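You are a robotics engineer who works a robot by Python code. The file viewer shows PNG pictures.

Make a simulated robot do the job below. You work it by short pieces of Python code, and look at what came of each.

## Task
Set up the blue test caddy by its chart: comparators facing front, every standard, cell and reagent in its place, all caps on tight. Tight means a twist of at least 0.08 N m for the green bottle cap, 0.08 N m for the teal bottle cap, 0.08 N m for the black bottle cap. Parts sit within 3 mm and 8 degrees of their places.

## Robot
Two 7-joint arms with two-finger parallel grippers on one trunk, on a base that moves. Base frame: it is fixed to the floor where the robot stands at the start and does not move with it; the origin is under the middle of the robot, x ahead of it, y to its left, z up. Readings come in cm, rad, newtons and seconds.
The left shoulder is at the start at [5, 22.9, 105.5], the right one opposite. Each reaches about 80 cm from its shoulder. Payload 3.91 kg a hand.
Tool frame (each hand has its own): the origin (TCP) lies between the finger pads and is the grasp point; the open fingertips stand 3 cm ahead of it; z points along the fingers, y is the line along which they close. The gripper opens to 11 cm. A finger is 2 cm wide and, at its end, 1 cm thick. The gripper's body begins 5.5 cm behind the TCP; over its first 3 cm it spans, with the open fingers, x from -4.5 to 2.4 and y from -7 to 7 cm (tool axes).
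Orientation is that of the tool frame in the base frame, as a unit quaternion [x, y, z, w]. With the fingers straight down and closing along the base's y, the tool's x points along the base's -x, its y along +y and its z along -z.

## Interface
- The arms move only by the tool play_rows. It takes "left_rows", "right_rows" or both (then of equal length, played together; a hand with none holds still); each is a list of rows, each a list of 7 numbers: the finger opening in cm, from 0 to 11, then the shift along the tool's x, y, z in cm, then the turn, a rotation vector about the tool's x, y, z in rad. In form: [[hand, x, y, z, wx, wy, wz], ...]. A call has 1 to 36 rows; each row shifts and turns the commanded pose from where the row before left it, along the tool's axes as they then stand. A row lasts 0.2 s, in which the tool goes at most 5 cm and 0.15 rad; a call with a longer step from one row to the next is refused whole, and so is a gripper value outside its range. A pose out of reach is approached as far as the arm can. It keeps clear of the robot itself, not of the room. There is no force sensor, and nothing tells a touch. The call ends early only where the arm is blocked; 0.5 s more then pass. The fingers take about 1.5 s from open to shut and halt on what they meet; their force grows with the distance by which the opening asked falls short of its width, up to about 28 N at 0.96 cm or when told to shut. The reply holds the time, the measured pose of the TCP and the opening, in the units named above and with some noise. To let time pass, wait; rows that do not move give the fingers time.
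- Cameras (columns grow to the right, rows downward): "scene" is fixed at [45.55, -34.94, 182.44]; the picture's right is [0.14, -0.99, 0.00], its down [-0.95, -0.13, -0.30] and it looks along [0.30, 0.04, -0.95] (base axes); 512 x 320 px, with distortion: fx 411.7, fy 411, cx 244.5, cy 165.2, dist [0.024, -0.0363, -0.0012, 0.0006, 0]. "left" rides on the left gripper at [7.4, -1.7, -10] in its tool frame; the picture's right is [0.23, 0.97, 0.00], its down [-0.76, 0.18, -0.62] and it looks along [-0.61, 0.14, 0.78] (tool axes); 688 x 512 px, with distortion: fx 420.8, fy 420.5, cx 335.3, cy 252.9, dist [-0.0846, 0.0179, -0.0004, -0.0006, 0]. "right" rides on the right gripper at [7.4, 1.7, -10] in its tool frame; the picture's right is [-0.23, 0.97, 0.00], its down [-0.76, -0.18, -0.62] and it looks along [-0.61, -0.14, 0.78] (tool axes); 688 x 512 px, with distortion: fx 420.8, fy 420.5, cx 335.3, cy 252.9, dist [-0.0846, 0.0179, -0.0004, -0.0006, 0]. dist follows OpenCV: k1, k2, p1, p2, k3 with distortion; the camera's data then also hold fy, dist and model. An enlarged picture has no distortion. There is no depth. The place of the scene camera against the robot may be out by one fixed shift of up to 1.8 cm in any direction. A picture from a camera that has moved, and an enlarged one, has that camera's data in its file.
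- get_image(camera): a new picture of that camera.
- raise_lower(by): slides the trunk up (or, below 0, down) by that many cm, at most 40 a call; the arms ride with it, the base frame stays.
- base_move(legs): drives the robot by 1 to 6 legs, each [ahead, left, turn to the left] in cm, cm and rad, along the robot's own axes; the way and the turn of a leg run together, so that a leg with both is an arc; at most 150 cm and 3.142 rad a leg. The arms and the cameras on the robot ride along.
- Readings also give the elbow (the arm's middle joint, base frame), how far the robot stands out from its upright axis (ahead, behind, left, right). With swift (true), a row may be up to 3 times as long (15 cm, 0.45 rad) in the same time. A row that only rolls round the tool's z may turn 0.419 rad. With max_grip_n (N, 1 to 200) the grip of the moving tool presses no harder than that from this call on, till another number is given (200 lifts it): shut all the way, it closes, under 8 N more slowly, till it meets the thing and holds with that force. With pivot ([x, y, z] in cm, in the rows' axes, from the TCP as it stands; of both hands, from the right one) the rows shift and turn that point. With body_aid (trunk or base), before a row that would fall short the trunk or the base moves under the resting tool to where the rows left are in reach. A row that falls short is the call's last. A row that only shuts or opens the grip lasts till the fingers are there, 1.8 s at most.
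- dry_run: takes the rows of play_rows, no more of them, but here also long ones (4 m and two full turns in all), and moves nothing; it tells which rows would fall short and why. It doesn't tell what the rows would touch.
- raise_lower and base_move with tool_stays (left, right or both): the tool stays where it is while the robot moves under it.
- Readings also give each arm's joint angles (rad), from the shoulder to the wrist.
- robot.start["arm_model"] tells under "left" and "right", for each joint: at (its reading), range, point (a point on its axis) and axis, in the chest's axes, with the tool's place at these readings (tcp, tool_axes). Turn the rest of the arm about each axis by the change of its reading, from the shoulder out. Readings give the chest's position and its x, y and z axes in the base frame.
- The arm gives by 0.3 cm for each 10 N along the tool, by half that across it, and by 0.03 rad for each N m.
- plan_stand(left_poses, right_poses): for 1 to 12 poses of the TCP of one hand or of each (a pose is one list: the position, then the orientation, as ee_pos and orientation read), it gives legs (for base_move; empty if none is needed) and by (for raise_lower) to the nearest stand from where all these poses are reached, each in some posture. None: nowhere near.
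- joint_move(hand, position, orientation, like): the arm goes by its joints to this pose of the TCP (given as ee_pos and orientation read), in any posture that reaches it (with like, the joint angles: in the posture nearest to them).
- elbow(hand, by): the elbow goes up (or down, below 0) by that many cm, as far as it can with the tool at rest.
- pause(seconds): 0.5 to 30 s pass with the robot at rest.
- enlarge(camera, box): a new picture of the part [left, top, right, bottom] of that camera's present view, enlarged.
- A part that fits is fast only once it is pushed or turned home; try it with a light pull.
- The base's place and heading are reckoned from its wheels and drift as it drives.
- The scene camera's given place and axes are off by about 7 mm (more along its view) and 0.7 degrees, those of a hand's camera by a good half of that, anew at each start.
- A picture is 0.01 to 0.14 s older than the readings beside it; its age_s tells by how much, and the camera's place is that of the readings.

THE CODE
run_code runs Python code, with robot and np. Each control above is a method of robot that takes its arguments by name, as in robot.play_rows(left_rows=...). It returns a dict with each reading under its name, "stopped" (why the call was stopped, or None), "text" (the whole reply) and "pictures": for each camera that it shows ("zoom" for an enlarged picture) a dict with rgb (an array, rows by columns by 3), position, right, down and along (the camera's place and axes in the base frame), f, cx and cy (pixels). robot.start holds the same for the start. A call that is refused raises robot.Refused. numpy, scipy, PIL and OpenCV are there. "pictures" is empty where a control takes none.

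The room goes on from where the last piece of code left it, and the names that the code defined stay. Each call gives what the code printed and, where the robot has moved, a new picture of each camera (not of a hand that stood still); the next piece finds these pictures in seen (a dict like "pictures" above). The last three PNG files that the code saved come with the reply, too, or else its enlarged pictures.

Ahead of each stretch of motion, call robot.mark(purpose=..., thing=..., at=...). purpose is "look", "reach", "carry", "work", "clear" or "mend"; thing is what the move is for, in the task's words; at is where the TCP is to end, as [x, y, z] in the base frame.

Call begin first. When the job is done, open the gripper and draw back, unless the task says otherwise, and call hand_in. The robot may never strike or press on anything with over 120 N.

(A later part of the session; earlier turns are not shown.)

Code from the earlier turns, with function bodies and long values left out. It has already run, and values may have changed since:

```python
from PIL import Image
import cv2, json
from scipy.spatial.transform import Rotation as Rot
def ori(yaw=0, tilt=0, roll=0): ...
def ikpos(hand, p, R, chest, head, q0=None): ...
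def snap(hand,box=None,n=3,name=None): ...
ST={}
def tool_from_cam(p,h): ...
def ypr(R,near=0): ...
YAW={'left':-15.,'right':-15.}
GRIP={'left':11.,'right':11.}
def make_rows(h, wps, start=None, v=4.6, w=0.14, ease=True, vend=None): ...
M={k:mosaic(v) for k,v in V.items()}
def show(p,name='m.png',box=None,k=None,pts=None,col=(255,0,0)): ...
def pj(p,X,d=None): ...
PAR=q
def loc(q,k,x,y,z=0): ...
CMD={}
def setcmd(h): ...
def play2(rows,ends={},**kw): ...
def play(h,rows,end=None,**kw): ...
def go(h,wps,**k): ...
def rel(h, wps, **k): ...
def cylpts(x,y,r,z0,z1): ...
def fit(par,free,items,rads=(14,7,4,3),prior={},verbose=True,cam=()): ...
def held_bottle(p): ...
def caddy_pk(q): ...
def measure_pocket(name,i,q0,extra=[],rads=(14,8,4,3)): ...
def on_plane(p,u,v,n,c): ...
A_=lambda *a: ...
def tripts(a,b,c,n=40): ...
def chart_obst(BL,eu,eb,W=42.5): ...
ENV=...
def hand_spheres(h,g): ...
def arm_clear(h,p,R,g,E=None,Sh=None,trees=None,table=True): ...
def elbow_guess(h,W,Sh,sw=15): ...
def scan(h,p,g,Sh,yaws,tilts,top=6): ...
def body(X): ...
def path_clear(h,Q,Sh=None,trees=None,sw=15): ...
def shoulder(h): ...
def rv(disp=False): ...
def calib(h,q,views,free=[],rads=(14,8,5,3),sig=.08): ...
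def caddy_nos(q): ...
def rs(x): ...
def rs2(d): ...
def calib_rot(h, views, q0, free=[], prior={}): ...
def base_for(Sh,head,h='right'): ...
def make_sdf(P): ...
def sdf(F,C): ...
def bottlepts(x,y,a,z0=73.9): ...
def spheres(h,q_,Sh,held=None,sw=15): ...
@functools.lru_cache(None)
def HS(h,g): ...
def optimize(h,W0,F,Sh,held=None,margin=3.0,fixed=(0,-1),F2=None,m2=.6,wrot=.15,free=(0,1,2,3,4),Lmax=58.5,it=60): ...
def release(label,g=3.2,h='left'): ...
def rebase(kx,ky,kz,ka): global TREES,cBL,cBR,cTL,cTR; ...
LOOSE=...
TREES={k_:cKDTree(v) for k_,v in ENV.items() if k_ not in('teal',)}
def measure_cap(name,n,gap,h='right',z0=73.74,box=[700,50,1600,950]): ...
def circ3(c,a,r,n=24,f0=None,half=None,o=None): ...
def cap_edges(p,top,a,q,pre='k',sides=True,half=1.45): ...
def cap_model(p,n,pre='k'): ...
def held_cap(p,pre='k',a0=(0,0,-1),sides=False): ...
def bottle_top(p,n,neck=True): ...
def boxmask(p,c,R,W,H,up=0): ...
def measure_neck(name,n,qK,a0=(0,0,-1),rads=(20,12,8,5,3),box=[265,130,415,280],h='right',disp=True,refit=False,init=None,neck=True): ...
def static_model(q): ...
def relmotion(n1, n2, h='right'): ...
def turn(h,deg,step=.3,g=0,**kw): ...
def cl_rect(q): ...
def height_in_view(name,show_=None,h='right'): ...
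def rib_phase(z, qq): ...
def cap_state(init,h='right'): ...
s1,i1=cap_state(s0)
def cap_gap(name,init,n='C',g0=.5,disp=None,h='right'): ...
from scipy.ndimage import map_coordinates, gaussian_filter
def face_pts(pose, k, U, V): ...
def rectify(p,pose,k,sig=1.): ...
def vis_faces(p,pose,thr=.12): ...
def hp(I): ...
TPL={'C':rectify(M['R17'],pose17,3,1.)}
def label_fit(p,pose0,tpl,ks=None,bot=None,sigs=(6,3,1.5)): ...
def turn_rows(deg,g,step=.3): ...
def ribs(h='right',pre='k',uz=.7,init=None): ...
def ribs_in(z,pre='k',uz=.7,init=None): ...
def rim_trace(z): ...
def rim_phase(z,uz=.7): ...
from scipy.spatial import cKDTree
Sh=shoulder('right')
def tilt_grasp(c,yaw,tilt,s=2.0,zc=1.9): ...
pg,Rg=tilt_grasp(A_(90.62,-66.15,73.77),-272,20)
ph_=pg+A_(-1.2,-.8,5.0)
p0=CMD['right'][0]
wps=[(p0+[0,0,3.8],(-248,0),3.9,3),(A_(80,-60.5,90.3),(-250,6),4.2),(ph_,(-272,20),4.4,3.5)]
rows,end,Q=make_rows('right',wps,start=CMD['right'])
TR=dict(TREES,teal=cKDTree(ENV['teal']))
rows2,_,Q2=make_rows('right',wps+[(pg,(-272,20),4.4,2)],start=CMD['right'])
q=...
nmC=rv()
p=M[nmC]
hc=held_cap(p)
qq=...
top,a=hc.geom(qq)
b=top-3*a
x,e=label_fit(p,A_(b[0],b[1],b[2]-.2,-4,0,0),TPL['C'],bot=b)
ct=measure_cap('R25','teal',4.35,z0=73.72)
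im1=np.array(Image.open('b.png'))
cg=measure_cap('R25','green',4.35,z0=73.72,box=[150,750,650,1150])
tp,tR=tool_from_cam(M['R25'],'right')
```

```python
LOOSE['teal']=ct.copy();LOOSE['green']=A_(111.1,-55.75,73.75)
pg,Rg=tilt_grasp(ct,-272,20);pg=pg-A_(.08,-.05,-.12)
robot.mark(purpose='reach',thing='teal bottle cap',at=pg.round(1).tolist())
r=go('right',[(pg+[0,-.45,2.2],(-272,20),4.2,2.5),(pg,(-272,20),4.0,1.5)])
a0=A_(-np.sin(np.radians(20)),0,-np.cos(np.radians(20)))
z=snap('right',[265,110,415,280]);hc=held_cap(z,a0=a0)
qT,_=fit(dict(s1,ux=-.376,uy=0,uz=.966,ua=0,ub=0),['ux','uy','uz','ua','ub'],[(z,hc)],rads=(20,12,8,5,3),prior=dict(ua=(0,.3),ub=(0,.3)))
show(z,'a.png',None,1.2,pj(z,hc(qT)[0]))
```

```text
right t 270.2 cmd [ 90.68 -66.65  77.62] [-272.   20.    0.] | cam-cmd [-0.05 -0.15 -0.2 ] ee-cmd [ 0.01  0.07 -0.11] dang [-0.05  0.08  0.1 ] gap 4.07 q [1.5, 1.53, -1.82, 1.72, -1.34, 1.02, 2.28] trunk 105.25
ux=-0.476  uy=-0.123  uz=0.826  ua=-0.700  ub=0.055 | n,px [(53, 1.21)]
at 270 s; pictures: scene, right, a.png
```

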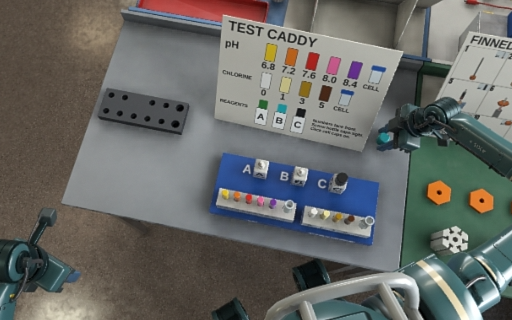

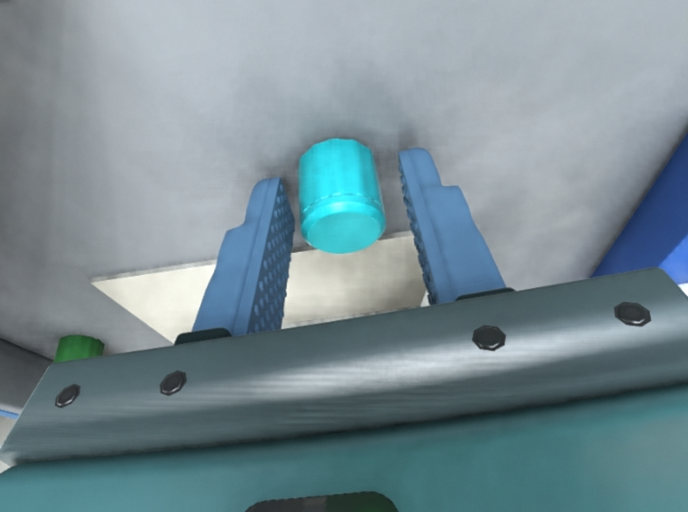

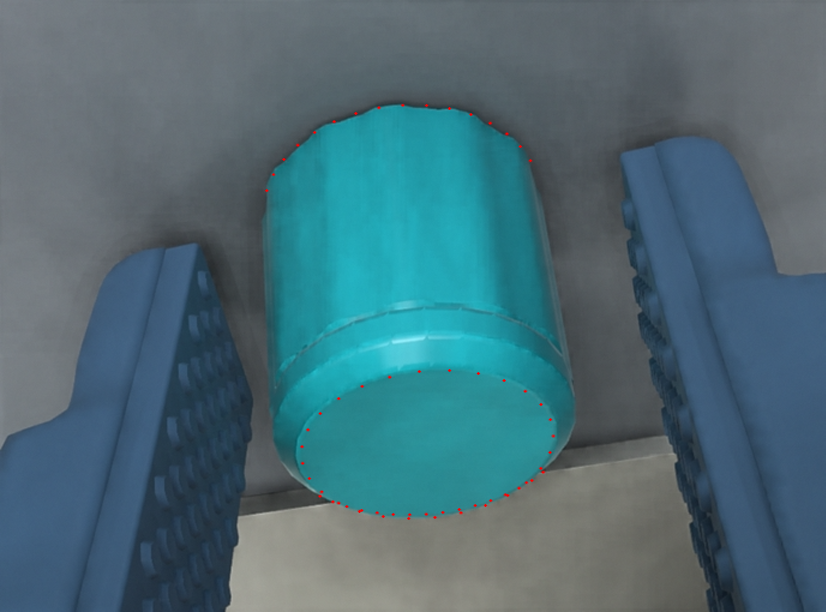

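```python
r=play('right',[[3.5,-.05,-.12,-.05,0,0,0],[0,0,0,0,0,0,0]],max_grip_n=12)
z=snap('right',[265,110,415,280]);hc=held_cap(z,a0=a0)
qT,_=fit(dict(qT,ux=-.43,uy=0,uz=.88,ua=0,ub=0),['ux','uy','uz','ua','ub'],[(z,hc)],rads=(20,12,8,5,3),prior=dict(ua=(0,.3),ub=(0,.3)))
show(z,'a.png',None,1.,pj(z,hc(qT)[0]))
print({k:round(float(PAR[k]),2) for k in ['Ax','Ay','Aa','Bx','By','Ba','Cx','Cy']})
pk={n:np.array(loc(PAR,'k',d,PAR['py'])) for n,d in zip('ABC',(-10,0,10))};print(pk)
def tcp_for(qK,a0,bot,R):
    a=Rot.from_rotvec(np.radians([qK['ub'],qK['ua'],0])).as_matrix()@a0
    return bot-R@(A_(qK['ux'],qK['uy'],qK['uz'])-3*a)
p0=CMD['right'][0];pB=tcp_for(qT,a0,A_(pk['B'][0],pk['B'][1],85.6),ori(-200,20));print(pB)
wps=[(p0+[-.5,-.8,5],(-272,20),0,3.5),(A_(84,-61,90.5),(-250,20),0),(A_(78.5,-49,91),(-215,20),0),(pB,(-200,20),0,3)]
rows,end,Q=make_rows('right',wps,start=CMD['right']);print(len(rows));Q[:,6]=2.7
print(path_clear('right',Q,Sh,TREES));print(robot.dry_run(right_rows=rows)['text'])
q=np.array(ST['right_joint angles'])
for q_ in Q:
    e,q=ikpos('right',q_[:3],ori(*q_[3:6]),ST['chest position'],.601,q);print(q_.round(1),round(e,2),q.round(2))
```

```text
right t 271.5 cmd [ 90.8  -66.63  77.68] [-272.   20.    0.] | cam-cmd [ 0.16 -0.1  -0.02] ee-cmd [-0.08  0.1  -0.09] dang [-0.08  0.13 -0.01] gap 2.66 q [1.51, 1.53, -1.81, 1.71, -1.34, 1.02, 2.28] trunk 105.25
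ux=-0.375  uy=-0.013  uz=0.929  ua=-0.781  ub=0.094 | n,px [(55, 1.14)]
{'Ax': 76.48, 'Ay': -34.19, 'Aa': -3.64, 'Bx': 75.84, 'By': -44.17, 'Ba': -3.64, 'Cx': 75.21, 'Cy': -54.15}
{'A': array([ 76.47802854, -34.18589214,  76.8       ]), 'B': array([ 75.84326441, -44.16572553,  76.8       ]), 'C': array([ 75.20850028, -54.14555892,  76.8       ])}
[ 76.5058029  -44.42577232  89.3444964 ]
12
{'chart': (3.2, 'plug', 0), 'chart2': (6.0, 'body', 0), 'cells': (7.2, 'tip', 11), 'AB': (2.3, 'tip', 11), 'Cb': (3.1, 'tip', 8)}
every row is in reach
[  90.8  -66.6   77.7 -272.    20.     0.     2.7] 0.0 [ 1.51  1.54 -1.81  1.71 -1.34  1.03  2.27]
[  90.7  -67.1   79.3 -272.    20.     0.     2.7] 0.0 [ 1.53  1.56 -1.79  1.73 -1.34  1.08  2.27]
[  90.3  -67.4   82.7 -272.    20.     0.     2.7] 0.0 [ 1.58  1.6  -1.73  1.77 -1.34  1.18  2.3 ]
[  88.4  -65.9   86.4 -266.8   20.     0.     2.7] 0.0 [ 1.64  1.61 -1.67  1.84 -1.33  1.3   2.31]
[  86.2  -63.7   89.  -258.9   20.     0.     2.7] 0.0 [ 1.68  1.58 -1.63  1.91 -1.29  1.39  2.28]
[  84.2  -61.3   90.4 -251.1   20.     0.     2.7] 0.0 [ 1.7   1.54 -1.61  1.95 -1.26  1.44  2.25]
[  82.7  -58.8   90.7 -243.2   20.     0.     2.7] 0.0 [ 1.7   1.47 -1.6   1.97 -1.24  1.45  2.21]
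[  81.4  -56.    90.8 -235.4   20.     0.     2.7] 0.0 [ 1.7   1.38 -1.6   1.98 -1.22  1.45  2.16]
[  80.2  -53.3   90.9 -227.5   20.     0.     2.7] 0.0 [ 1.7   1.29 -1.6   1.96 -1.2   1.46  2.1 ]
[  79.2  -50.5   91.  -219.6   20.     0.     2.7] 0.0 [ 1.7   1.18 -1.6   1.94 -1.19  1.47  2.04]
[  78.   -48.    90.9 -211.8   20.     0.     2.7] 0.0 [ 1.69  1.08 -1.61  1.91 -1.17  1.48  1.97]
[  77.   -45.6   89.9 -203.9   20.     0.     2.7] 0.0 [ 1.67  0.99 -1.62  1.87 -1.17  1.48  1.89]
[  76.5  -44.4   89.3 -200.    20.     0.     2.7] 0.0 [ 1.66  0.94 -1.63  1.85 -1.18  1.48  1.84]
at 272 s; pictures: scene, right, a.png
```

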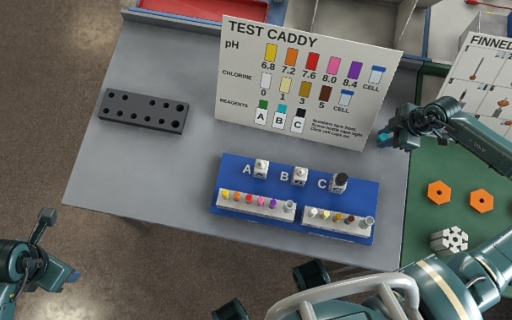

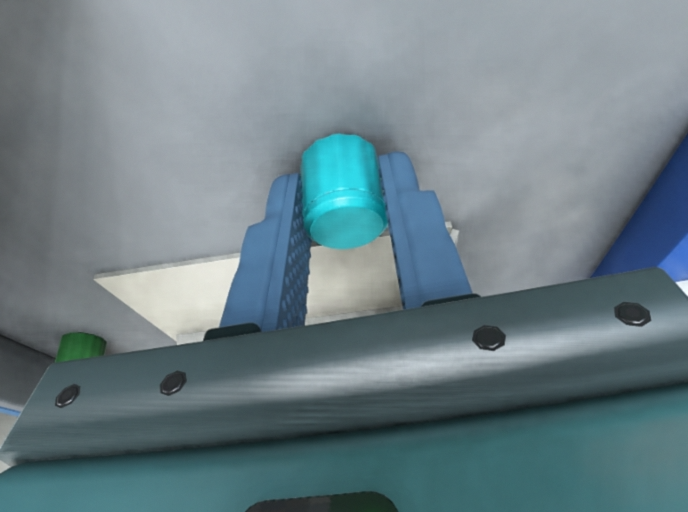

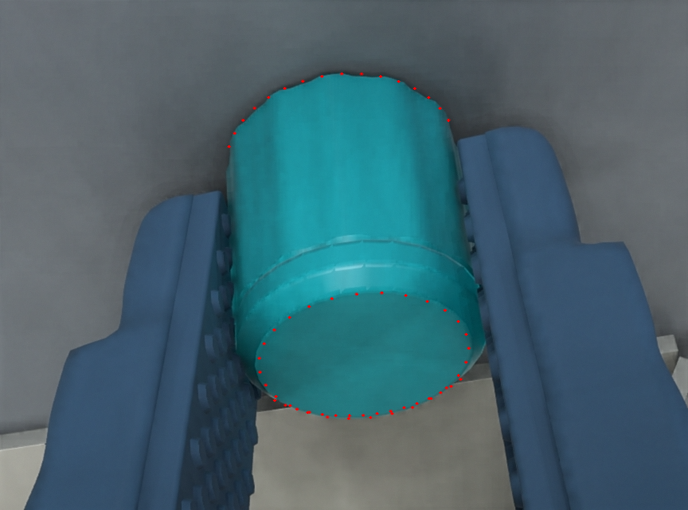

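```python
pB=tcp_for(qT,a0,A_(pk['B'][0],pk['B'][1],85.4),ori(-150,20))
wps=[(p0+[-.5,-.8,5],(-270,20),0,3.5),(A_(84,-61,90.5),(-238,20),0),(A_(78.5,-49,91),(-180,20),0),(pB,(-150,20),0,3)]
rows,end,Q=make_rows('right',wps,start=CMD['right']);Q[:,6]=2.7;c=path_clear('right',Q,Sh,TREES);print(len(rows),c)
assert min(v[0] for v in c.values())>1.8
robot.mark(purpose='carry',thing='teal bottle cap',at=(pB-[0,0,2.8]).round(1).tolist())
r=go('right',wps)
nm=rv()
qT,qB,d=measure_neck(nm,'B',qT,a0=a0,init=dict(Bx=pk['B'][0],By=pk['B'][1],Bz=74.95,Ba=-3.64),refit=True,box=[265,110,415,280])
```

```text
18 {'chart': (3.2, 'plug', 0), 'chart2': (6.0, 'body', 0), 'cells': (6.2, 'tip', 17), 'AB': (2.2, 'tip', 16), 'Cb': (3.3, 'tip', 11)}
right t 275.6 cmd [ 76.47 -43.83  89.14] [-150.   20.    0.] | cam-cmd [ 0.3   0.02 -0.05] ee-cmd [-0.09 -0.01  0.07] dang [ 0.15 -0.11 -0.13] gap 2.66 q [1.65, 0.74, -1.62, 1.71, -1.21, 1.74, 1.06] trunk 105.28
ux=-0.359  uy=-0.019  uz=0.891  ua=-0.974  ub=-0.006 | n,px [(52, 1.03)]
Bx=76.004  By=-44.206  Bz=74.944  Ba=-3.738 | n,px [(61, 0.18)]
cap bottom [ 76.16 -44.12  85.38] shoulder [ 76.   -44.21  81.88] d [-0.15 -0.08 -3.5 ] lean [0.8  0.33]
at 276 s; pictures: scene, right, a.png
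```

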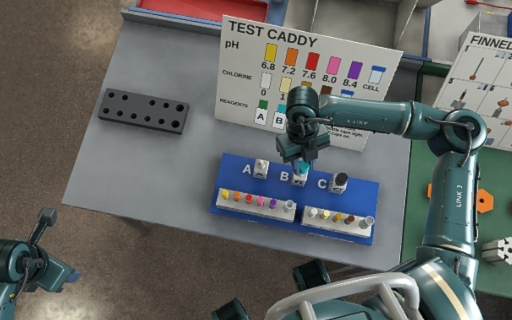

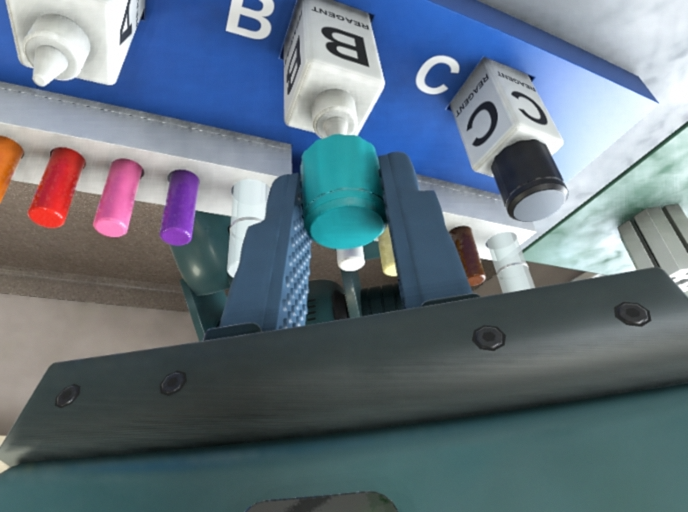

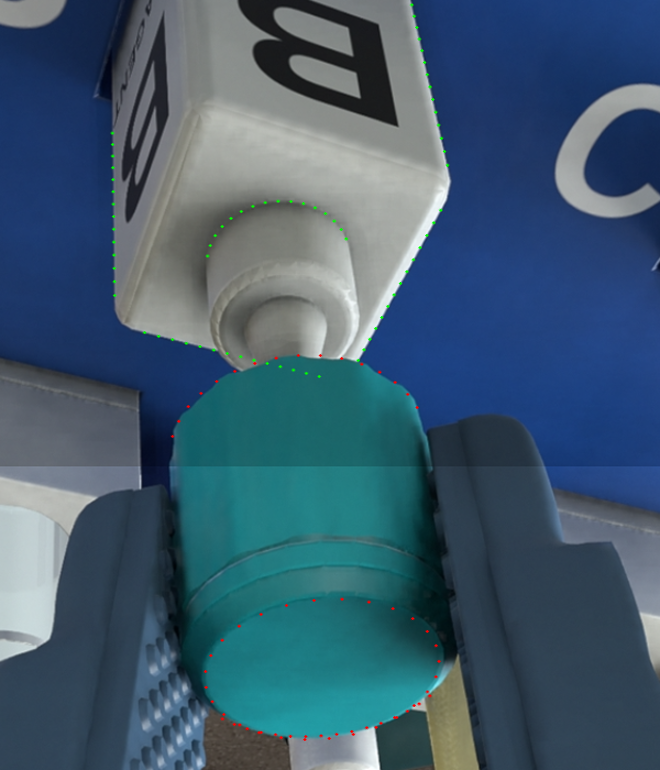

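```python
p=M[nm];q2,_=fit(qB,['Bx','By','Bz','Ba'],[(p,bottle_top(p,'B'))],rads=(4,3))
TPL['B']=rectify(p,A_(qB['Bx'],qB['By'],qB['Bz']+qB['Hb'],qB['Ba'],0,0),0,1.);poseB=A_(qB['Bx'],qB['By'],qB['Bz']+qB['Hb'],qB['Ba'],0,0)
r=rel('right',[((-.15,-.08,-1.9),0,0,1.)])
nm=rv()
qT,qB2,d=measure_neck(nm,'B',qT,a0=a0,init={k:qB[k] for k in ['Bx','By','Bz','Ba']},refit=True,box=[265,110,415,280])
p=M[nm];q2,_=fit(qB2,['Bx','By','Bz','Ba'],[(p,bottle_top(p,'B'))],rads=(4,3))
```

```text
Bx=75.998  By=-44.209  Bz=74.937  Ba=-3.791 | n,px [(61, 0.16)]
right t 276.5 cmd [ 76.32 -43.91  87.24] [-150.   20.    0.] | cam-cmd [ 0.19  0.13 -0.06] ee-cmd [0.02 0.2  0.08] dang [ 0.09 -0.1  -0.18] gap 2.66 q [1.61, 0.74, -1.63, 1.71, -1.24, 1.7, 1.06] trunk 105.28
ux=-0.367  uy=-0.018  uz=0.909  ua=-1.063  ub=-0.073 | n,px [(52, 1.19)]
Bx=75.828  By=-44.185  Bz=74.950  Ba=-4.010 | n,px [(49, 0.11)]
cap bottom [ 75.88 -44.1   83.46] shoulder [ 75.83 -44.18  81.88] d [-0.05 -0.08 -1.57] lean [0.89 0.4 ]
Bx=75.834  By=-44.181  Bz=74.959  Ba=-3.935 | n,px [(49, 0.11)]
at 277 s; pictures: scene, right, a.png
```

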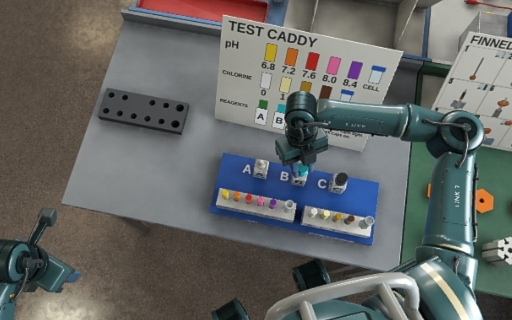

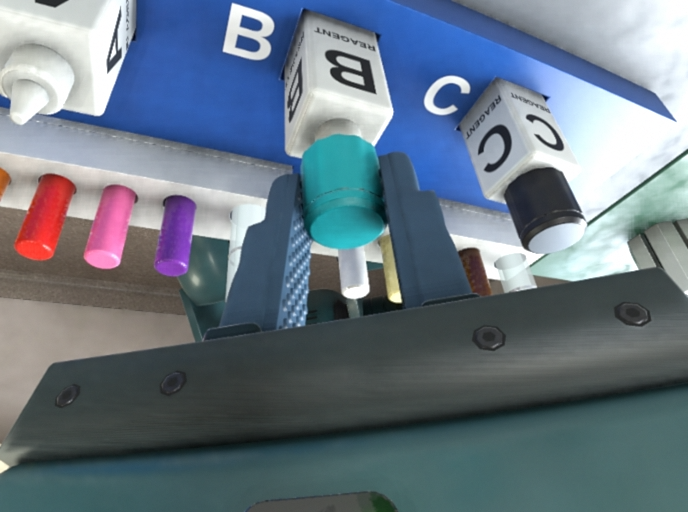

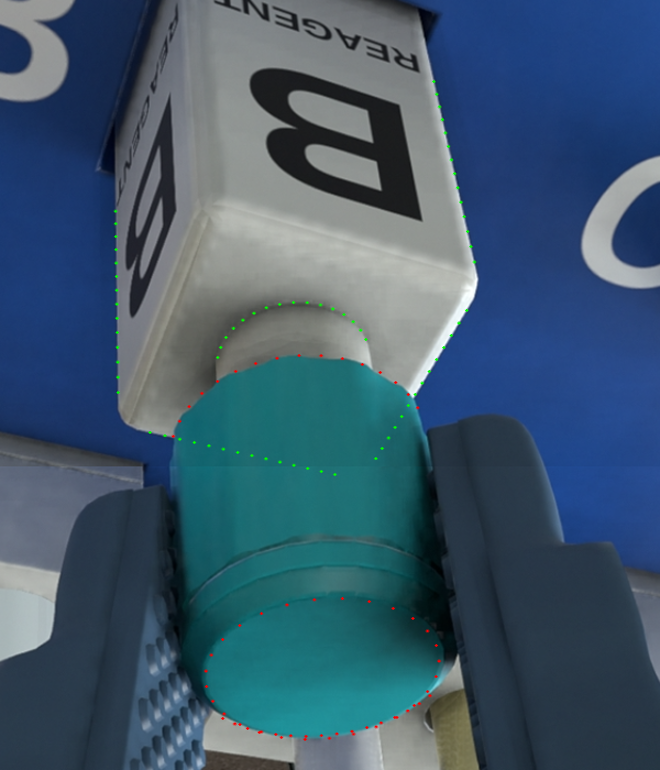

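```python
TPL['B']=rectify(M[nm],A_(qB2['Bx'],qB2['By'],qB2['Bz']+qB2['Hb'],qB2['Ba'],0,0),0,1.)
r=rel('right',[((-.05,-.08,-.25),0,0,.4),((-.05,-.08,-.95),0,0,.4)])
nm=rv()
qT2,qB3,d=measure_neck(nm,'B',qT,a0=a0,init={k:qB2[k] for k in ['Bx','By','Bz','Ba']},refit=True,box=[265,110,415,280],neck=False)
x,e=label_fit(M[nm],A_(qB3['Bx'],qB3['By'],81.88,-4,0,0),TPL['B'],ks=[0]);print(x.round(2),e)
```

```text
right t 277.5 cmd [ 76.27 -43.99  86.29] [-150.   20.    0.] | cam-cmd [0.14 0.03 0.09] ee-cmd [-0.05  0.14  0.24] dang [ 0.06 -0.28 -0.3 ] gap 2.66 q [1.6, 0.75, -1.64, 1.72, -1.25, 1.69, 1.06] trunk 105.29
ux=-0.359  uy=-0.026  uz=0.898  ua=-1.092  ub=-0.127 | n,px [(52, 1.09)]
Bx=75.792  By=-44.268  Bz=74.952  Ba=-4.296 | n,px [(33, 0.24)]
cap bottom [ 75.8  -44.27  82.66] shoulder [ 75.79 -44.27  81.89] d [-0.01 -0.   -0.78] lean [0.79 0.26]
[ 75.8  -44.27  81.9   -4.03   0.36  -0.12] 0.02343588759825575
at 278 s; pictures: scene, right, a.png
```

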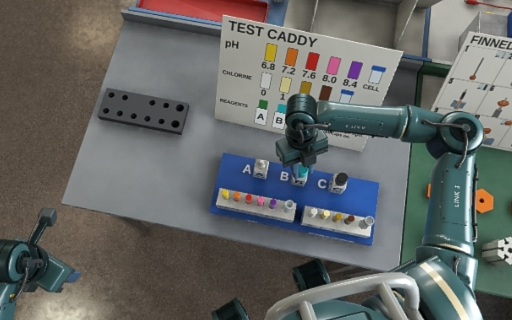

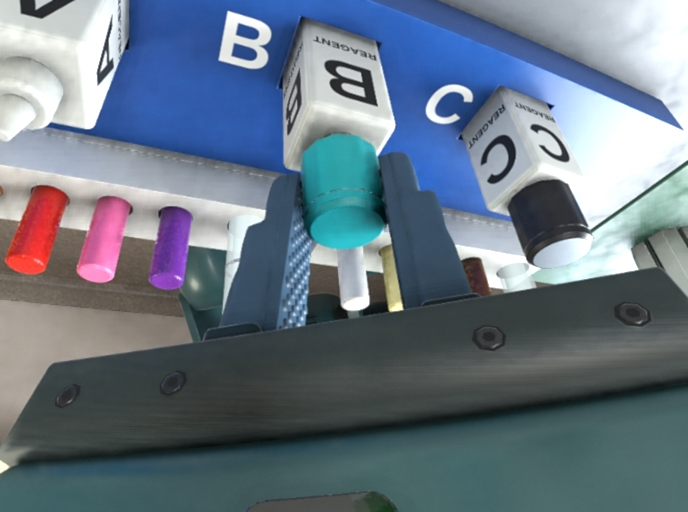

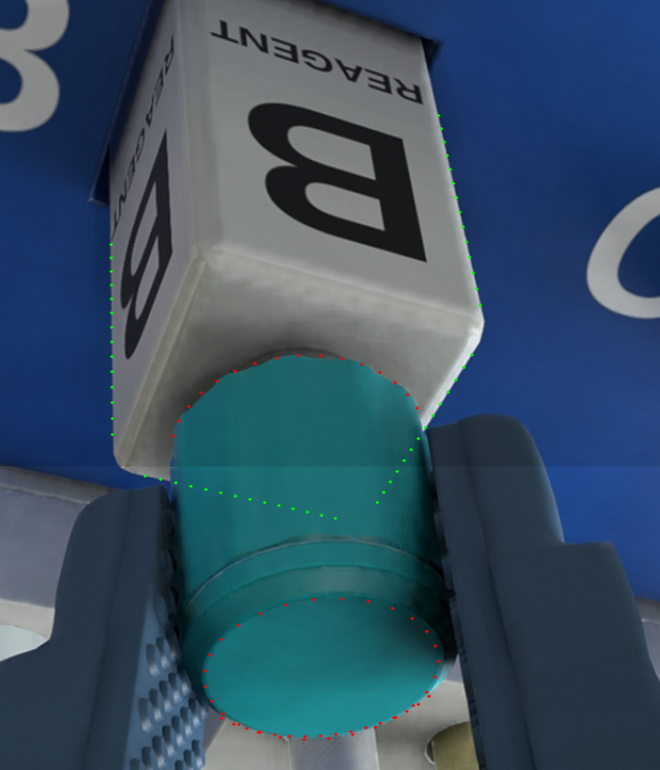

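```python
def cone_wps(h,qK,a0,y1,tilt,dz=0,g=0,step=12):
    p,R=CMD[h];a=Rot.from_rotvec(np.radians([qK['ub'],qK['ua'],0])).as_matrix()@a0
    off=A_(qK['ux'],qK['uy'],qK['uz'])-2*a;c=p+R@off;y0=YAW[h];n=max(2,int(abs(y1-y0)/step))
    return [(c+[0,0,dz*t]-ori(y0+(y1-y0)*t,tilt)@off,(y0+(y1-y0)*t,tilt),g) for t in np.linspace(0,1,n+1)[1:]],c
wps,cB=cone_wps('right',qT,a0,-260,20,dz=-.07)
rows,end,Q=make_rows('right',wps,start=CMD['right']);Q[:,6]=2.7;print(len(rows),path_clear('right',Q,Sh,TREES))
q=np.array(ST['right_joint angles'])
for q_ in Q[::3].tolist()+[Q[-1]]:
    q_=np.array(q_);e,q=ikpos('right',q_[:3],ori(*q_[3:6]),ST['chest position'],.601,q);print(q_.round(1),round(e,2),q.round(2))
for yw,t in [(-260,0),(-245,0),(70,0),(85,0),(95,0)]:
    e,q2=ikpos('right',A_(75.85,-44.2,86.1),ori(yw,t),ST['chest position'],.601,np.r_[q[:6],2.7 if yw<0 else -2.7]);print(yw,q2.round(2))
```

```text
15 {'cells': (5.3, 'finger', 13), 'AB': (0.4, 'tip', 3), 'Cb': (5.2, 'finger', 7)}
[  76.3  -44.    86.3 -150.    20.     0.     2.7] 0.0 [ 1.6   0.75 -1.64  1.72 -1.26  1.69  1.06]
[  76.3  -44.2   86.3 -169.6   20.     0.     2.7] 0.0 [ 1.57  0.82 -1.61  1.76 -1.23  1.61  1.35]
[  76.3  -44.5   86.3 -193.2   20.     0.     2.7] 0.0 [ 1.55  0.92 -1.58  1.83 -1.25  1.49  1.73]
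[  76.2  -44.7   86.3 -216.8   20.     0.     2.7] 0.0 [ 1.53  1.01 -1.56  1.94 -1.31  1.36  2.14]
[  76.   -44.9   86.2 -240.4   20.     0.     2.7] 0.0 [ 1.52  1.08 -1.55  2.06 -1.43  1.26  2.6 ]
[  75.8  -45.    86.2 -260.    20.     0.     2.7] 0.0 [ 1.52  1.11 -1.56  2.15 -1.57  1.21  3.03]
[  75.8  -45.    86.2 -260.    20.     0.     2.7] 0.0 [ 1.52  1.11 -1.56  2.15 -1.57  1.21  3.03]
-260 [ 1.62  0.86 -1.64  2.02 -1.55  1.53  3.15]
-245 [ 1.62  0.86 -1.64  2.02 -1.55  1.53  2.89]
70 [ 1.62  0.86 -1.64  2.02 -1.55  1.53 -2.61]
85 [ 1.62  0.86 -1.64  2.02 -1.55  1.53 -2.87]
95 [ 1.62  0.86 -1.64  2.02 -1.55  1.53 -3.04]
at 278 s; pictures: none, as the robot has not moved
```

```python
wps,cB=cone_wps('right',qT,a0,-250,20,dz=-.07)
robot.mark(purpose='work',thing='teal bottle cap',at=wps[-1][0].round(1).tolist())
r=go('right',wps)
nm=rv()
def gap_now(nm,qK,a0,tpl,g0=.5,free=False,box=[700,100,1400,850],out='a.png'):
    p=M[nm];hc=held_cap(p,a0=a0)
    qq,_=fit(qK,['ux','uy','uz','ua','ub'],[(p,hc)],rads=(14,10,6,4,3),prior=dict(ua=(-.7,.7),ub=(0,.7)))
    top,a=hc.geom(qq);b=top-3*a
    x,e=label_fit(p,A_(b[0],b[1],b[2]-g0,-4,0,0),tpl,bot=b,ks=vis_faces(p,A_(b[0],b[1],b[2]-g0,-4,0,0))[:1]);print(nm,'cap bottom',b.round(2),'lean',np.degrees(a[:2]).round(1),'bottle',x.round(2),'gap',round(b[2]-x[2],2),round(e,3))
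    show(p,out,box,1.,pj(p,hc(qq)[0]));return qq,b
qT3,b=gap_now(nm,qT,a0,TPL['B'],.7)
```

```text
right t 280.7 cmd [ 75.88 -44.97  86.22] [-250.   20.    0.] | cam-cmd [0.14 0.11 0.17] ee-cmd [0.01 0.25 0.19] dang [ 0.03  0.39 -0.45] gap 2.66 q [1.64, 1.09, -1.7, 2.1, -1.46, 1.16, 2.81] trunk 105.52
ux=-0.385  uy=-0.009  uz=0.977  ua=-1.416  ub=0.366 | n,px [(58, 0.92)]
R29 cap bottom [ 75.8  -44.1   82.61] lean [-0.1 -2. ] bottle [ 75.82 -44.14  81.97  -4.12   0.54  -0.39] gap 0.64 0.061
at 281 s; pictures: scene, right, a.png
```

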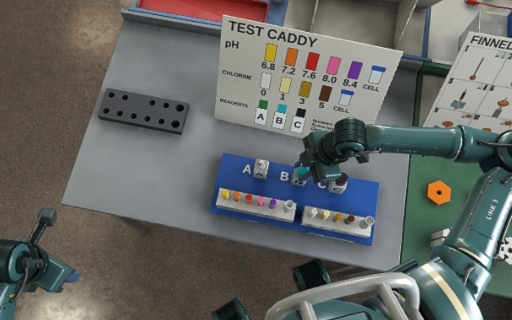

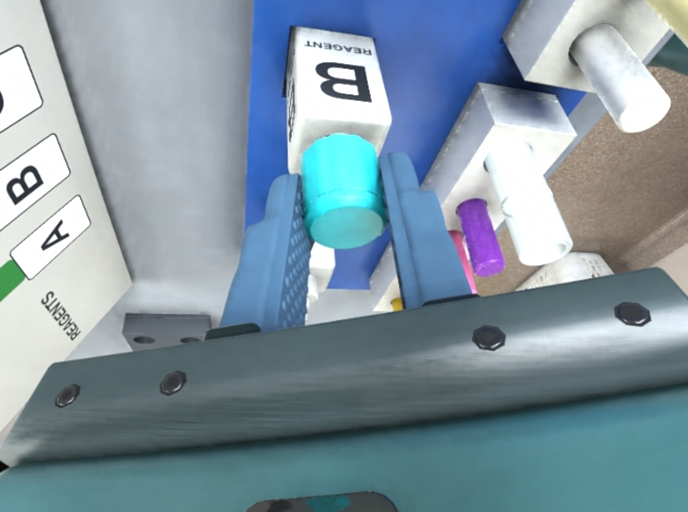

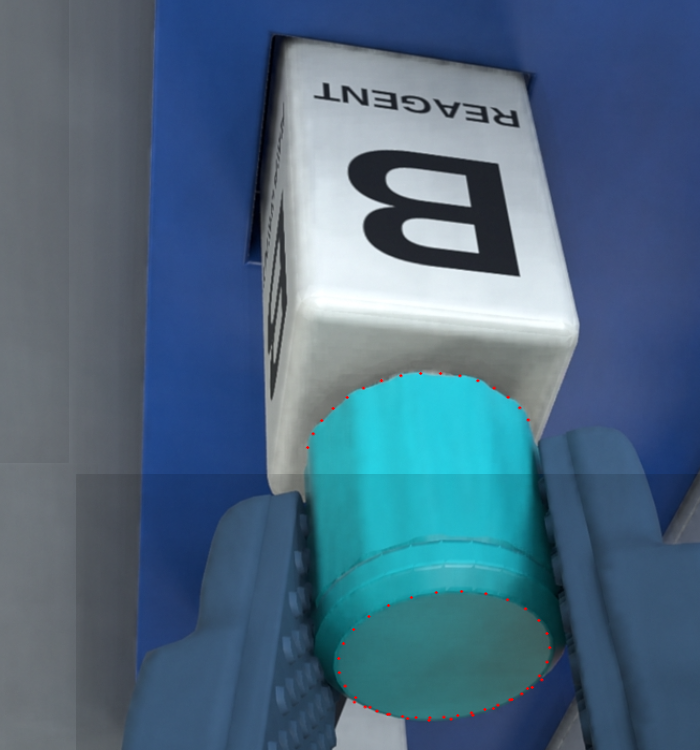

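```python
pv=A_(75.82,-44.2,86.15)
robot.mark(purpose='work',thing='teal bottle cap',at=pv.round(1).tolist())
GRIP['right']=4.2
rows,end,Q=make_rows('right',[(pv,(-232,0),4.2,1.)],start=CMD['right'])
rows=[[4.2,0,0,0,0,0,0]]+rows+turn_rows(-317,4.2,.4);print(len(rows))
t=robot.dry_run(right_rows=rows)['text'];print(t)
if 'every row is in reach' in t:
    r=play2({'right':rows},{'right':np.r_[pv,85,0,0,4.2]})
    nm=rv();AV=A_(0,0,-1.)
    qV,b=gap_now(nm,dict(s1,ux=0,uy=0,uz=.6,ua=-.5,ub=0),AV,TPL['B'],.65)
```

```text
21
every row is in reach
right t 285.5 cmd [ 75.82 -44.2   86.15] [85. -0. -0.] | cam-cmd [-0.09 -0.11  0.04] ee-cmd [-0.06  0.18  0.  ] dang [-0.04  0.09  0.11] gap 4.17 q [1.65, 0.85, -1.68, 2.01, -1.55, 1.5, -2.87] trunk 105.7
ux=0.063  uy=0.015  uz=0.512  ua=-1.309  ub=0.623 | n,px [(50, 0.43)]
R30 cap bottom [ 75.74 -44.3   82.68] lean [-0.6 -1.3] bottle [ 75.76 -44.26  81.88  -3.86  -0.03  -0.03] gap 0.8 0.077
at 286 s; pictures: scene, right, a.png
```

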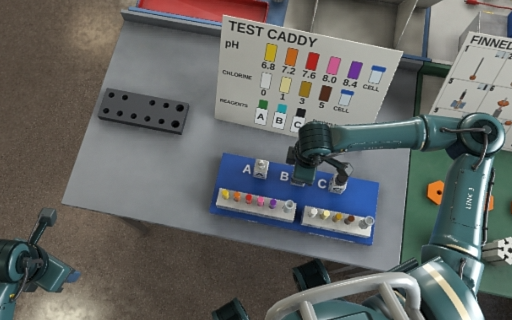

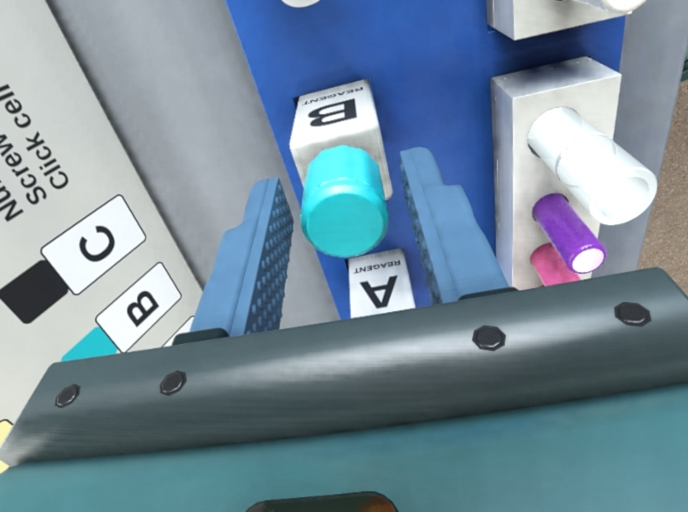

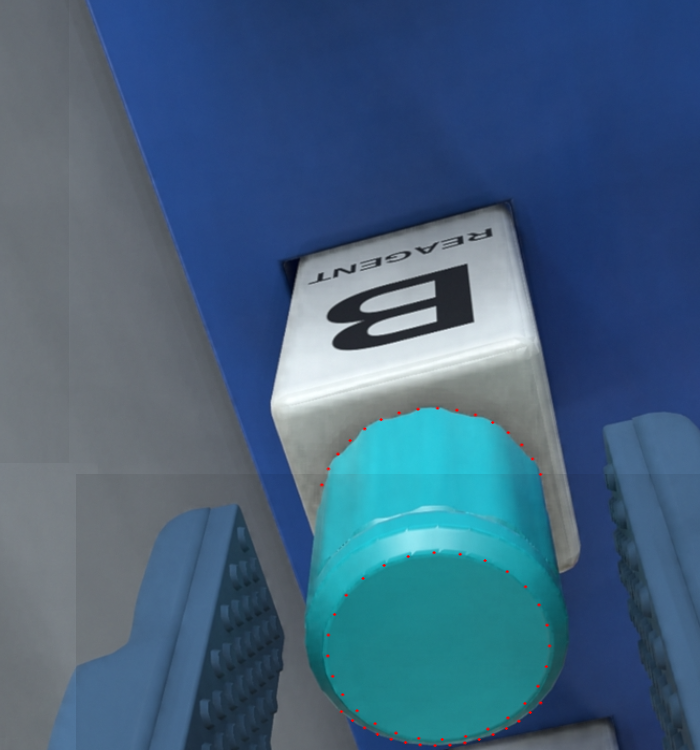

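```python
r=play('right',[[3.4,.05,0,0,0,0,0],[0,0,0,0,0,0,0],[0,0,0,.15,0,0,0]],max_grip_n=12)
zA=snap('right',[285,130,405,260])
r=turn('right',328,max_grip_n=12)
zB=snap('right',[285,130,405,260]);nm=rv()
qV2,b=gap_now(nm,qV,AV,TPL['B'],.5)
def rim_trace(z):
    g=gaussian_filter(z['rgb'].astype(float)[:,:,0],1.);xs=np.arange(215,465);ys=[]
    for x in xs:
        col=g[10:200,x];d=-np.diff(col);i=int(np.argmax(d))
        o=(d[i-1]-d[i+1])/(2*(d[i-1]-2*d[i]+d[i+1])+1e-9) if 0<i<len(d)-1 else 0
        ys.append(10+i+.5+o)
    return xs,np.array(ys)
def rim_plot(L,uz=.6,out='b.png'):
    can=np.full((130*len(L),900,3),255,np.uint8)
    for i,(z,yw) in enumerate(L):
        ph,am,c,a,rr=rim_phase(z,uz);print(yw,'phase',round(ph,1),'amp',round(am,3),c.round(2),'world',round((yw-ph)%30,1))
        for aa,r_ in zip(a,rr):
            if abs(r_-1.39)<.05: cv2.circle(can,(int(450+aa*6),int(65+130*i-(r_-1.39)*1200)),1,(0,0,0),-1)
    for k in range(-60,61,30): cv2.line(can,(450+k*6,0),(450+k*6,len(can)),(200,0,0),1)
    Image.fromarray(can).save(out)
rim_plot([(zA,85),(zB,-243)])
```

```text
right t 286.9 cmd [ 75.82 -44.25  86.  ] [85. -0. -0.] | cam-cmd [-0.07 -0.22  0.2 ] ee-cmd [0.08 0.14 0.13] dang [-0.    0.07  0.06] gap 2.73 q [1.65, 0.85, -1.68, 2.01, -1.55, 1.5, -2.87] trunk 105.7
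right t 291.5 cmd [ 75.82 -44.25  86.  ] [-243.   -0.    0.] | cam-cmd [-0.01  0.03 -0.03] ee-cmd [ 0.    0.17 -0.1 ] dang [-0.06  0.31 -0.39] gap 2.73 q [1.67, 0.85, -1.71, 2.02, -1.55, 1.48, 2.86] trunk 105.74
ux=0.044  uy=0.020  uz=0.472  ua=-1.990  ub=0.483 | n,px [(51, 0.55)]
R31 cap bottom [ 75.79 -44.14  82.5 ] lean [ 0.3 -2.4] bottle [ 75.78 -44.09  81.96  -6.02   0.42  -0.3 ] gap 0.54 0.081
85 phase 12.0 amp 0.024 [-0.09 -0.01] world 13.0
-243 phase 11.7 amp 0.026 [-0.09 -0.02] world 15.3
at 291 s; pictures: scene, right, a.png, b.png
```

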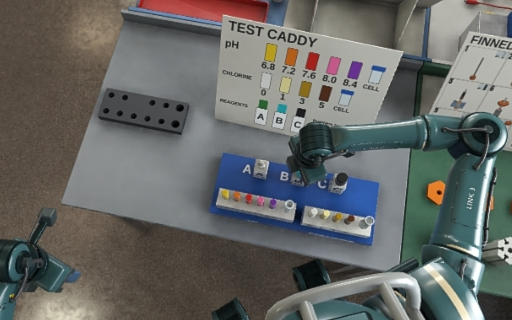

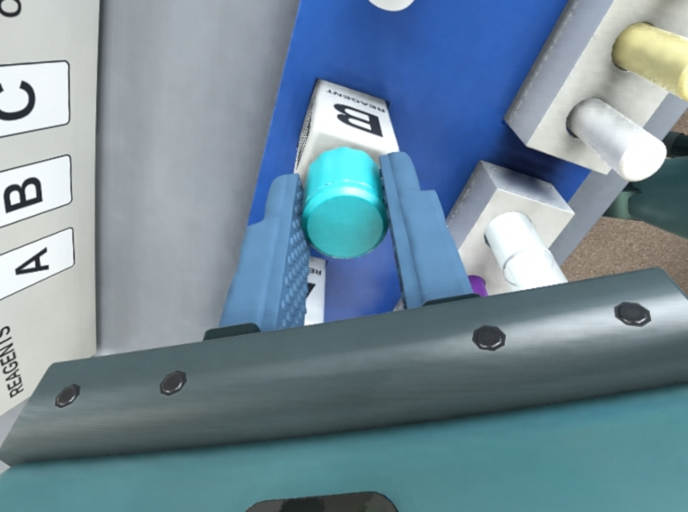

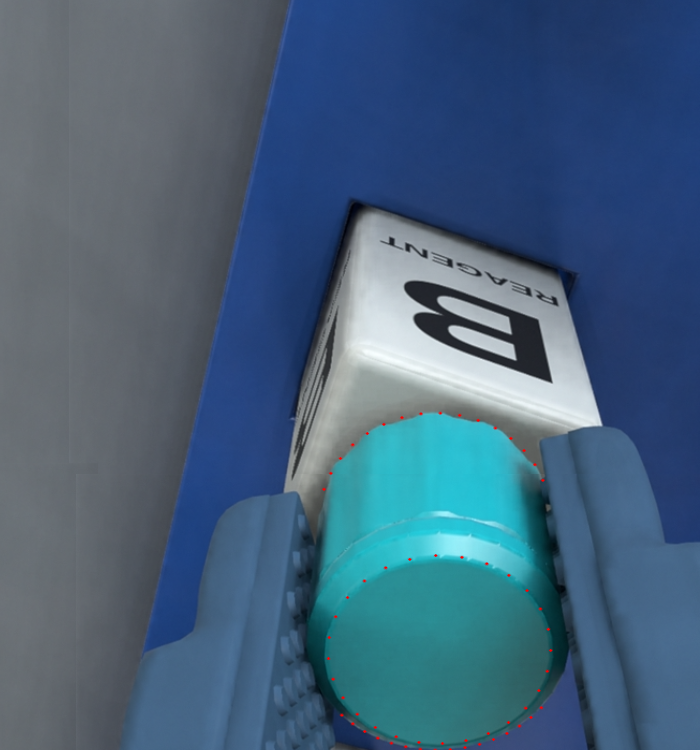

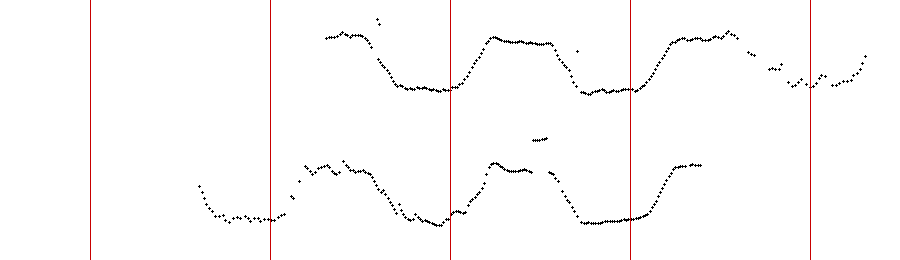

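```python
def stroke(deg,back=None,grip=18,tpl=None,qK=None,g0=.4,dz=0.,h='right'):
    back=back or deg
    r=play2({h:[[3.8,0,0,0,0,0,0]]+turn_rows(-back,3.8,.4)},{h:np.r_[0,0,0,YAW[h]+back]})
    if r['stopped']: print(r['stopped']);return
    nm=rv();qq,b=gap_now(nm,qK,AV,tpl,g0,out='c.png')
    r=play(h,[[3.4,0,0,dz,0,0,0],[0,0,0,0,0,0,0]],max_grip_n=grip);y0=YAW[h]
    zA=snap(h,[285,130,405,260]);r=turn(h,deg,max_grip_n=grip);zB=snap(h,[285,130,405,260]);nm=rv()
    q2,b=gap_now(nm,qq,AV,tpl,max(.2,g0-.25));rim_plot([(zA,y0),(zB,YAW[h])],uz=qq['uz']);return q2,zA,zB
robot.mark(purpose='work',thing='teal bottle cap',at=CMD['right'][0].round(1).tolist())
qV3,zA,zB=stroke(328,tpl=TPL['B'],qK=qV2,g0=.5,dz=.1)
```

```text
right t 295.5 cmd [ 75.82 -44.25  86.  ] [85. -0. -0.] | cam-cmd [-0.1  -0.15 -0.1 ] ee-cmd [-0.18  0.04  0.05] dang [-0.04  0.4  -0.2 ] gap 3.84 q [1.62, 0.86, -1.66, 2.02, -1.57, 1.51, -2.86] trunk 105.97
ux=-0.135  uy=-0.067  uz=0.602  ua=-0.726  ub=0.281 | n,px [(52, 0.35)]
R32 cap bottom [ 75.83 -44.21  82.3 ] lean [-0.6 -1.1] bottle [ 75.85 -44.17  81.79  -5.25  -0.02  -0.01] gap 0.5 0.078
right t 296.3 cmd [ 75.82 -44.25  85.9 ] [85. -0. -0.] | cam-cmd [-0.1  -0.2  -0.04] ee-cmd [-0.07  0.07  0.03] dang [ 0.03  0.25 -0.27] gap 2.7 q [1.62, 0.86, -1.66, 2.02, -1.57, 1.5, -2.86] trunk 105.97
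right t 301.0 cmd [ 75.82 -44.25  85.9 ] [-243.    0.    0.] | cam-cmd [-0.    0.02 -0.04] ee-cmd [-0.07  0.2   0.04] dang [-0.01  0.12 -0.16] gap 2.65 q [1.67, 0.84, -1.72, 2.01, -1.55, 1.48, 2.86] trunk 105.65
ux=0.071  uy=0.020  uz=0.505  ua=-1.846  ub=0.673 | n,px [(56, 0.7)]
R33 cap bottom [ 75.82 -44.19  82.36] lean [ 0.2 -2.1] bottle [ 75.81 -44.15  82.09  -6.74   0.33  -0.14] gap 0.27 0.08
85.03467187726548 phase 6.4 amp 0.273 [ 0.02 -0.16] world 18.6
-243.0066285972564 phase 10.3 amp 0.025 [-0.04 -0.03] world 16.7
at 301 s; pictures: scene, c.png, a.png, b.png
```

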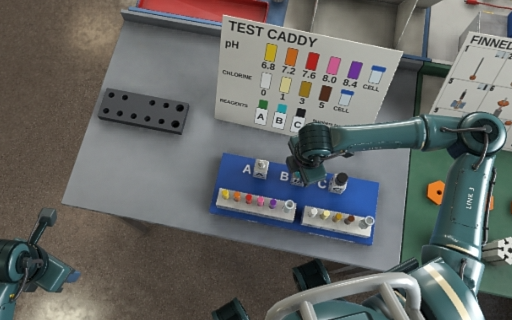

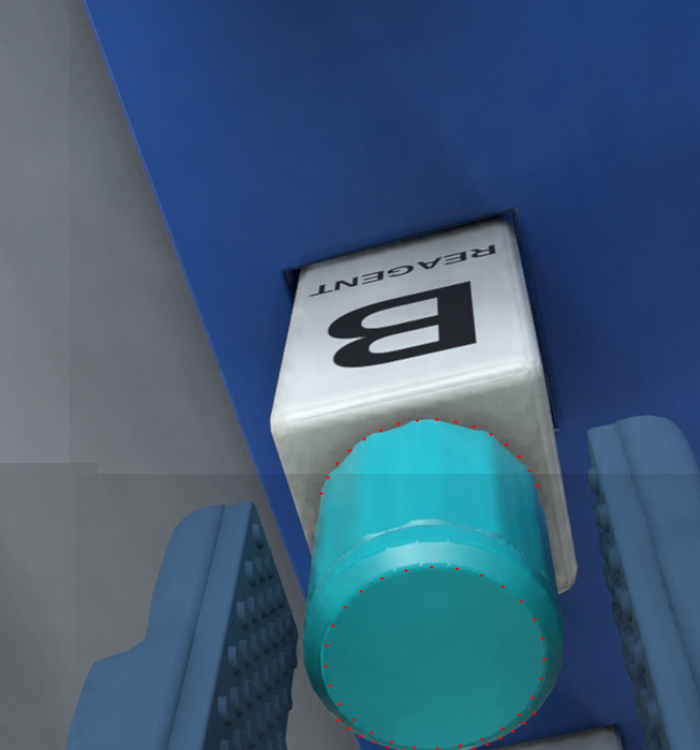

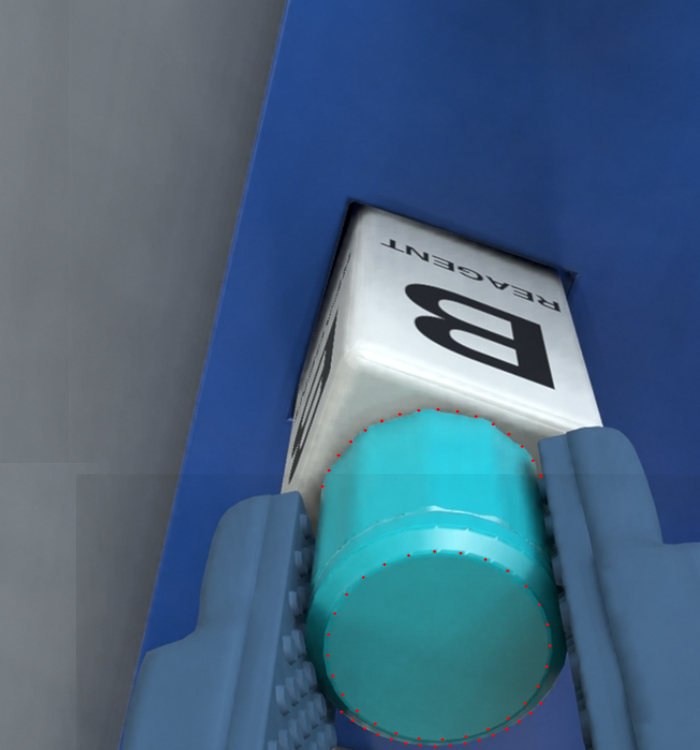

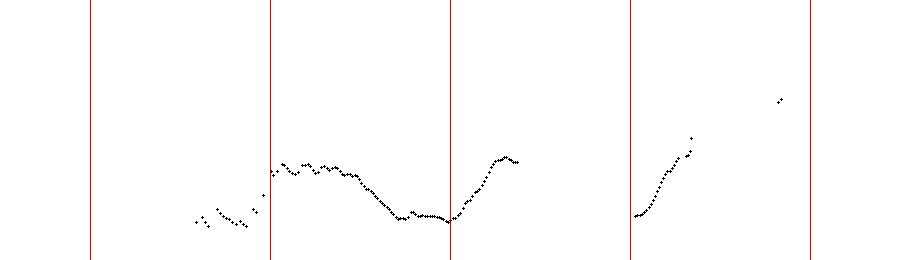

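```python
def rim_trace(z):
    I=z['rgb'].astype(float);g=gaussian_filter((I[:,:,1]-I[:,:,0])/(I.sum(2)+20),1.2);xs=np.arange(215,465);ys=[]
    for x in xs:
        col=g[10:200,x];d=np.diff(col);i=int(np.argmax(d))
        o=(d[i-1]-d[i+1])/(2*(d[i-1]-2*d[i]+d[i+1])+1e-9) if 0<i<len(d)-1 else 0
        ys.append(10+i+.5+o)
    return xs,np.array(ys)
rim_plot([(zA,85),(zB,-243)],.55)
def last_stroke(back,qK,tpl,dz=.1,h='right',grip=18):
    r=play2({h:[[3.8,0,0,0,0,0,0]]+turn_rows(-back,3.8,.4)},{h:np.r_[0,0,0,YAW[h]+back]})
    if r['stopped']: print(r['stopped']);return
    nm=rv();qq,b=gap_now(nm,qK,AV,tpl,.25,out='c.png')
    r=play(h,[[3.4,0,0,dz,0,0,0],[0,0,0,0,0,0,0]],max_grip_n=grip);L=[(snap(h,[285,130,405,260]),YAW[h])]
    for d in(back-15,15):
        r=turn(h,d,max_grip_n=grip);L.append((snap(h,[285,130,405,260]),YAW[h]))
    nm=rv();q2,b=gap_now(nm,qq,AV,tpl,.2);rim_plot(L,uz=qq['uz']-dz);return q2,L
robot.mark(purpose='work',thing='teal bottle cap',at=CMD['right'][0].round(1).tolist())
qV4,L=last_stroke(175,dict(qV3,uz=.75),TPL['B'])
```

```text
85 phase 10.8 amp 0.022 [-0.18 -0.02] world 14.2
-243 phase 8.5 amp 0.022 [-0.01 -0.01] world 18.5
right t 303.6 cmd [ 75.82 -44.25  85.9 ] [-68.  -0.  -0.] | cam-cmd [0.03 0.31 0.03] ee-cmd [-0.07  0.16  0.12] dang [0.04 0.05 0.05] gap 3.79 q [1.65, 0.85, -1.69, 2.01, -1.55, 1.49, -0.2] trunk 105.75
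ux=0.018  uy=0.111  uz=0.813  ua=-1.079  ub=0.712 | n,px [(53, 0.36)]
R34 cap bottom [ 75.93 -43.95  82.12] lean [0.2 1.3] bottle [ 75.95 -43.94  81.94  -5.53   0.04   0.01] gap 0.18 0.076
right t 304.5 cmd [ 75.82 -44.25  85.8 ] [-68.  -0.  -0.] | cam-cmd [ 0.08  0.25 -0.11] ee-cmd [-0.19  0.09  0.13] dang [0.07 0.02 0.09] gap 2.7 q [1.65, 0.85, -1.7, 2.01, -1.55, 1.49, -0.2] trunk 105.75
right t 307.1 cmd [ 75.82 -44.25  85.8 ] [-228.   -0.    0.] | cam-cmd [-0.03 -0.2  -0.03] ee-cmd [-0.22  0.13  0.08] dang [ 0.45  0.29 -0.24] gap 2.73 q [1.68, 0.85, -1.72, 2.02, -1.54, 1.48, 2.59] trunk 105.31
right t 307.8 cmd [ 75.82 -44.25  85.8 ] [-243.    0.    0.] | cam-cmd [-0.03 -0.2   0.04] ee-cmd [-0.19  0.12  0.09] dang [ 0.09  0.37 -0.04] gap 2.7 q [1.67, 0.85, -1.71, 2.01, -1.54, 1.48, 2.86] trunk 105.32
ux=0.108  uy=0.025  uz=0.619  ua=-2.119  ub=1.191 | n,px [(54, 0.85)]
R35 cap bottom [ 75.81 -44.41  82.22] lean [ 0.  -2.8] bottle [ 75.79 -44.4   81.98  -6.49   0.81  -0.01] gap 0.24 0.082
-67.93288655374036 phase 1.3 amp 0.024 [ 0. -0.] world 20.7
-227.5451957028928 phase -5.7 amp 0.022 [ 0.03 -0.01] world 18.1
-242.9056991394222 phase 8.1 amp 0.022 [ 0.   -0.02] world 19.0
at 308 s; pictures: scene, c.png, a.png, b.png
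```

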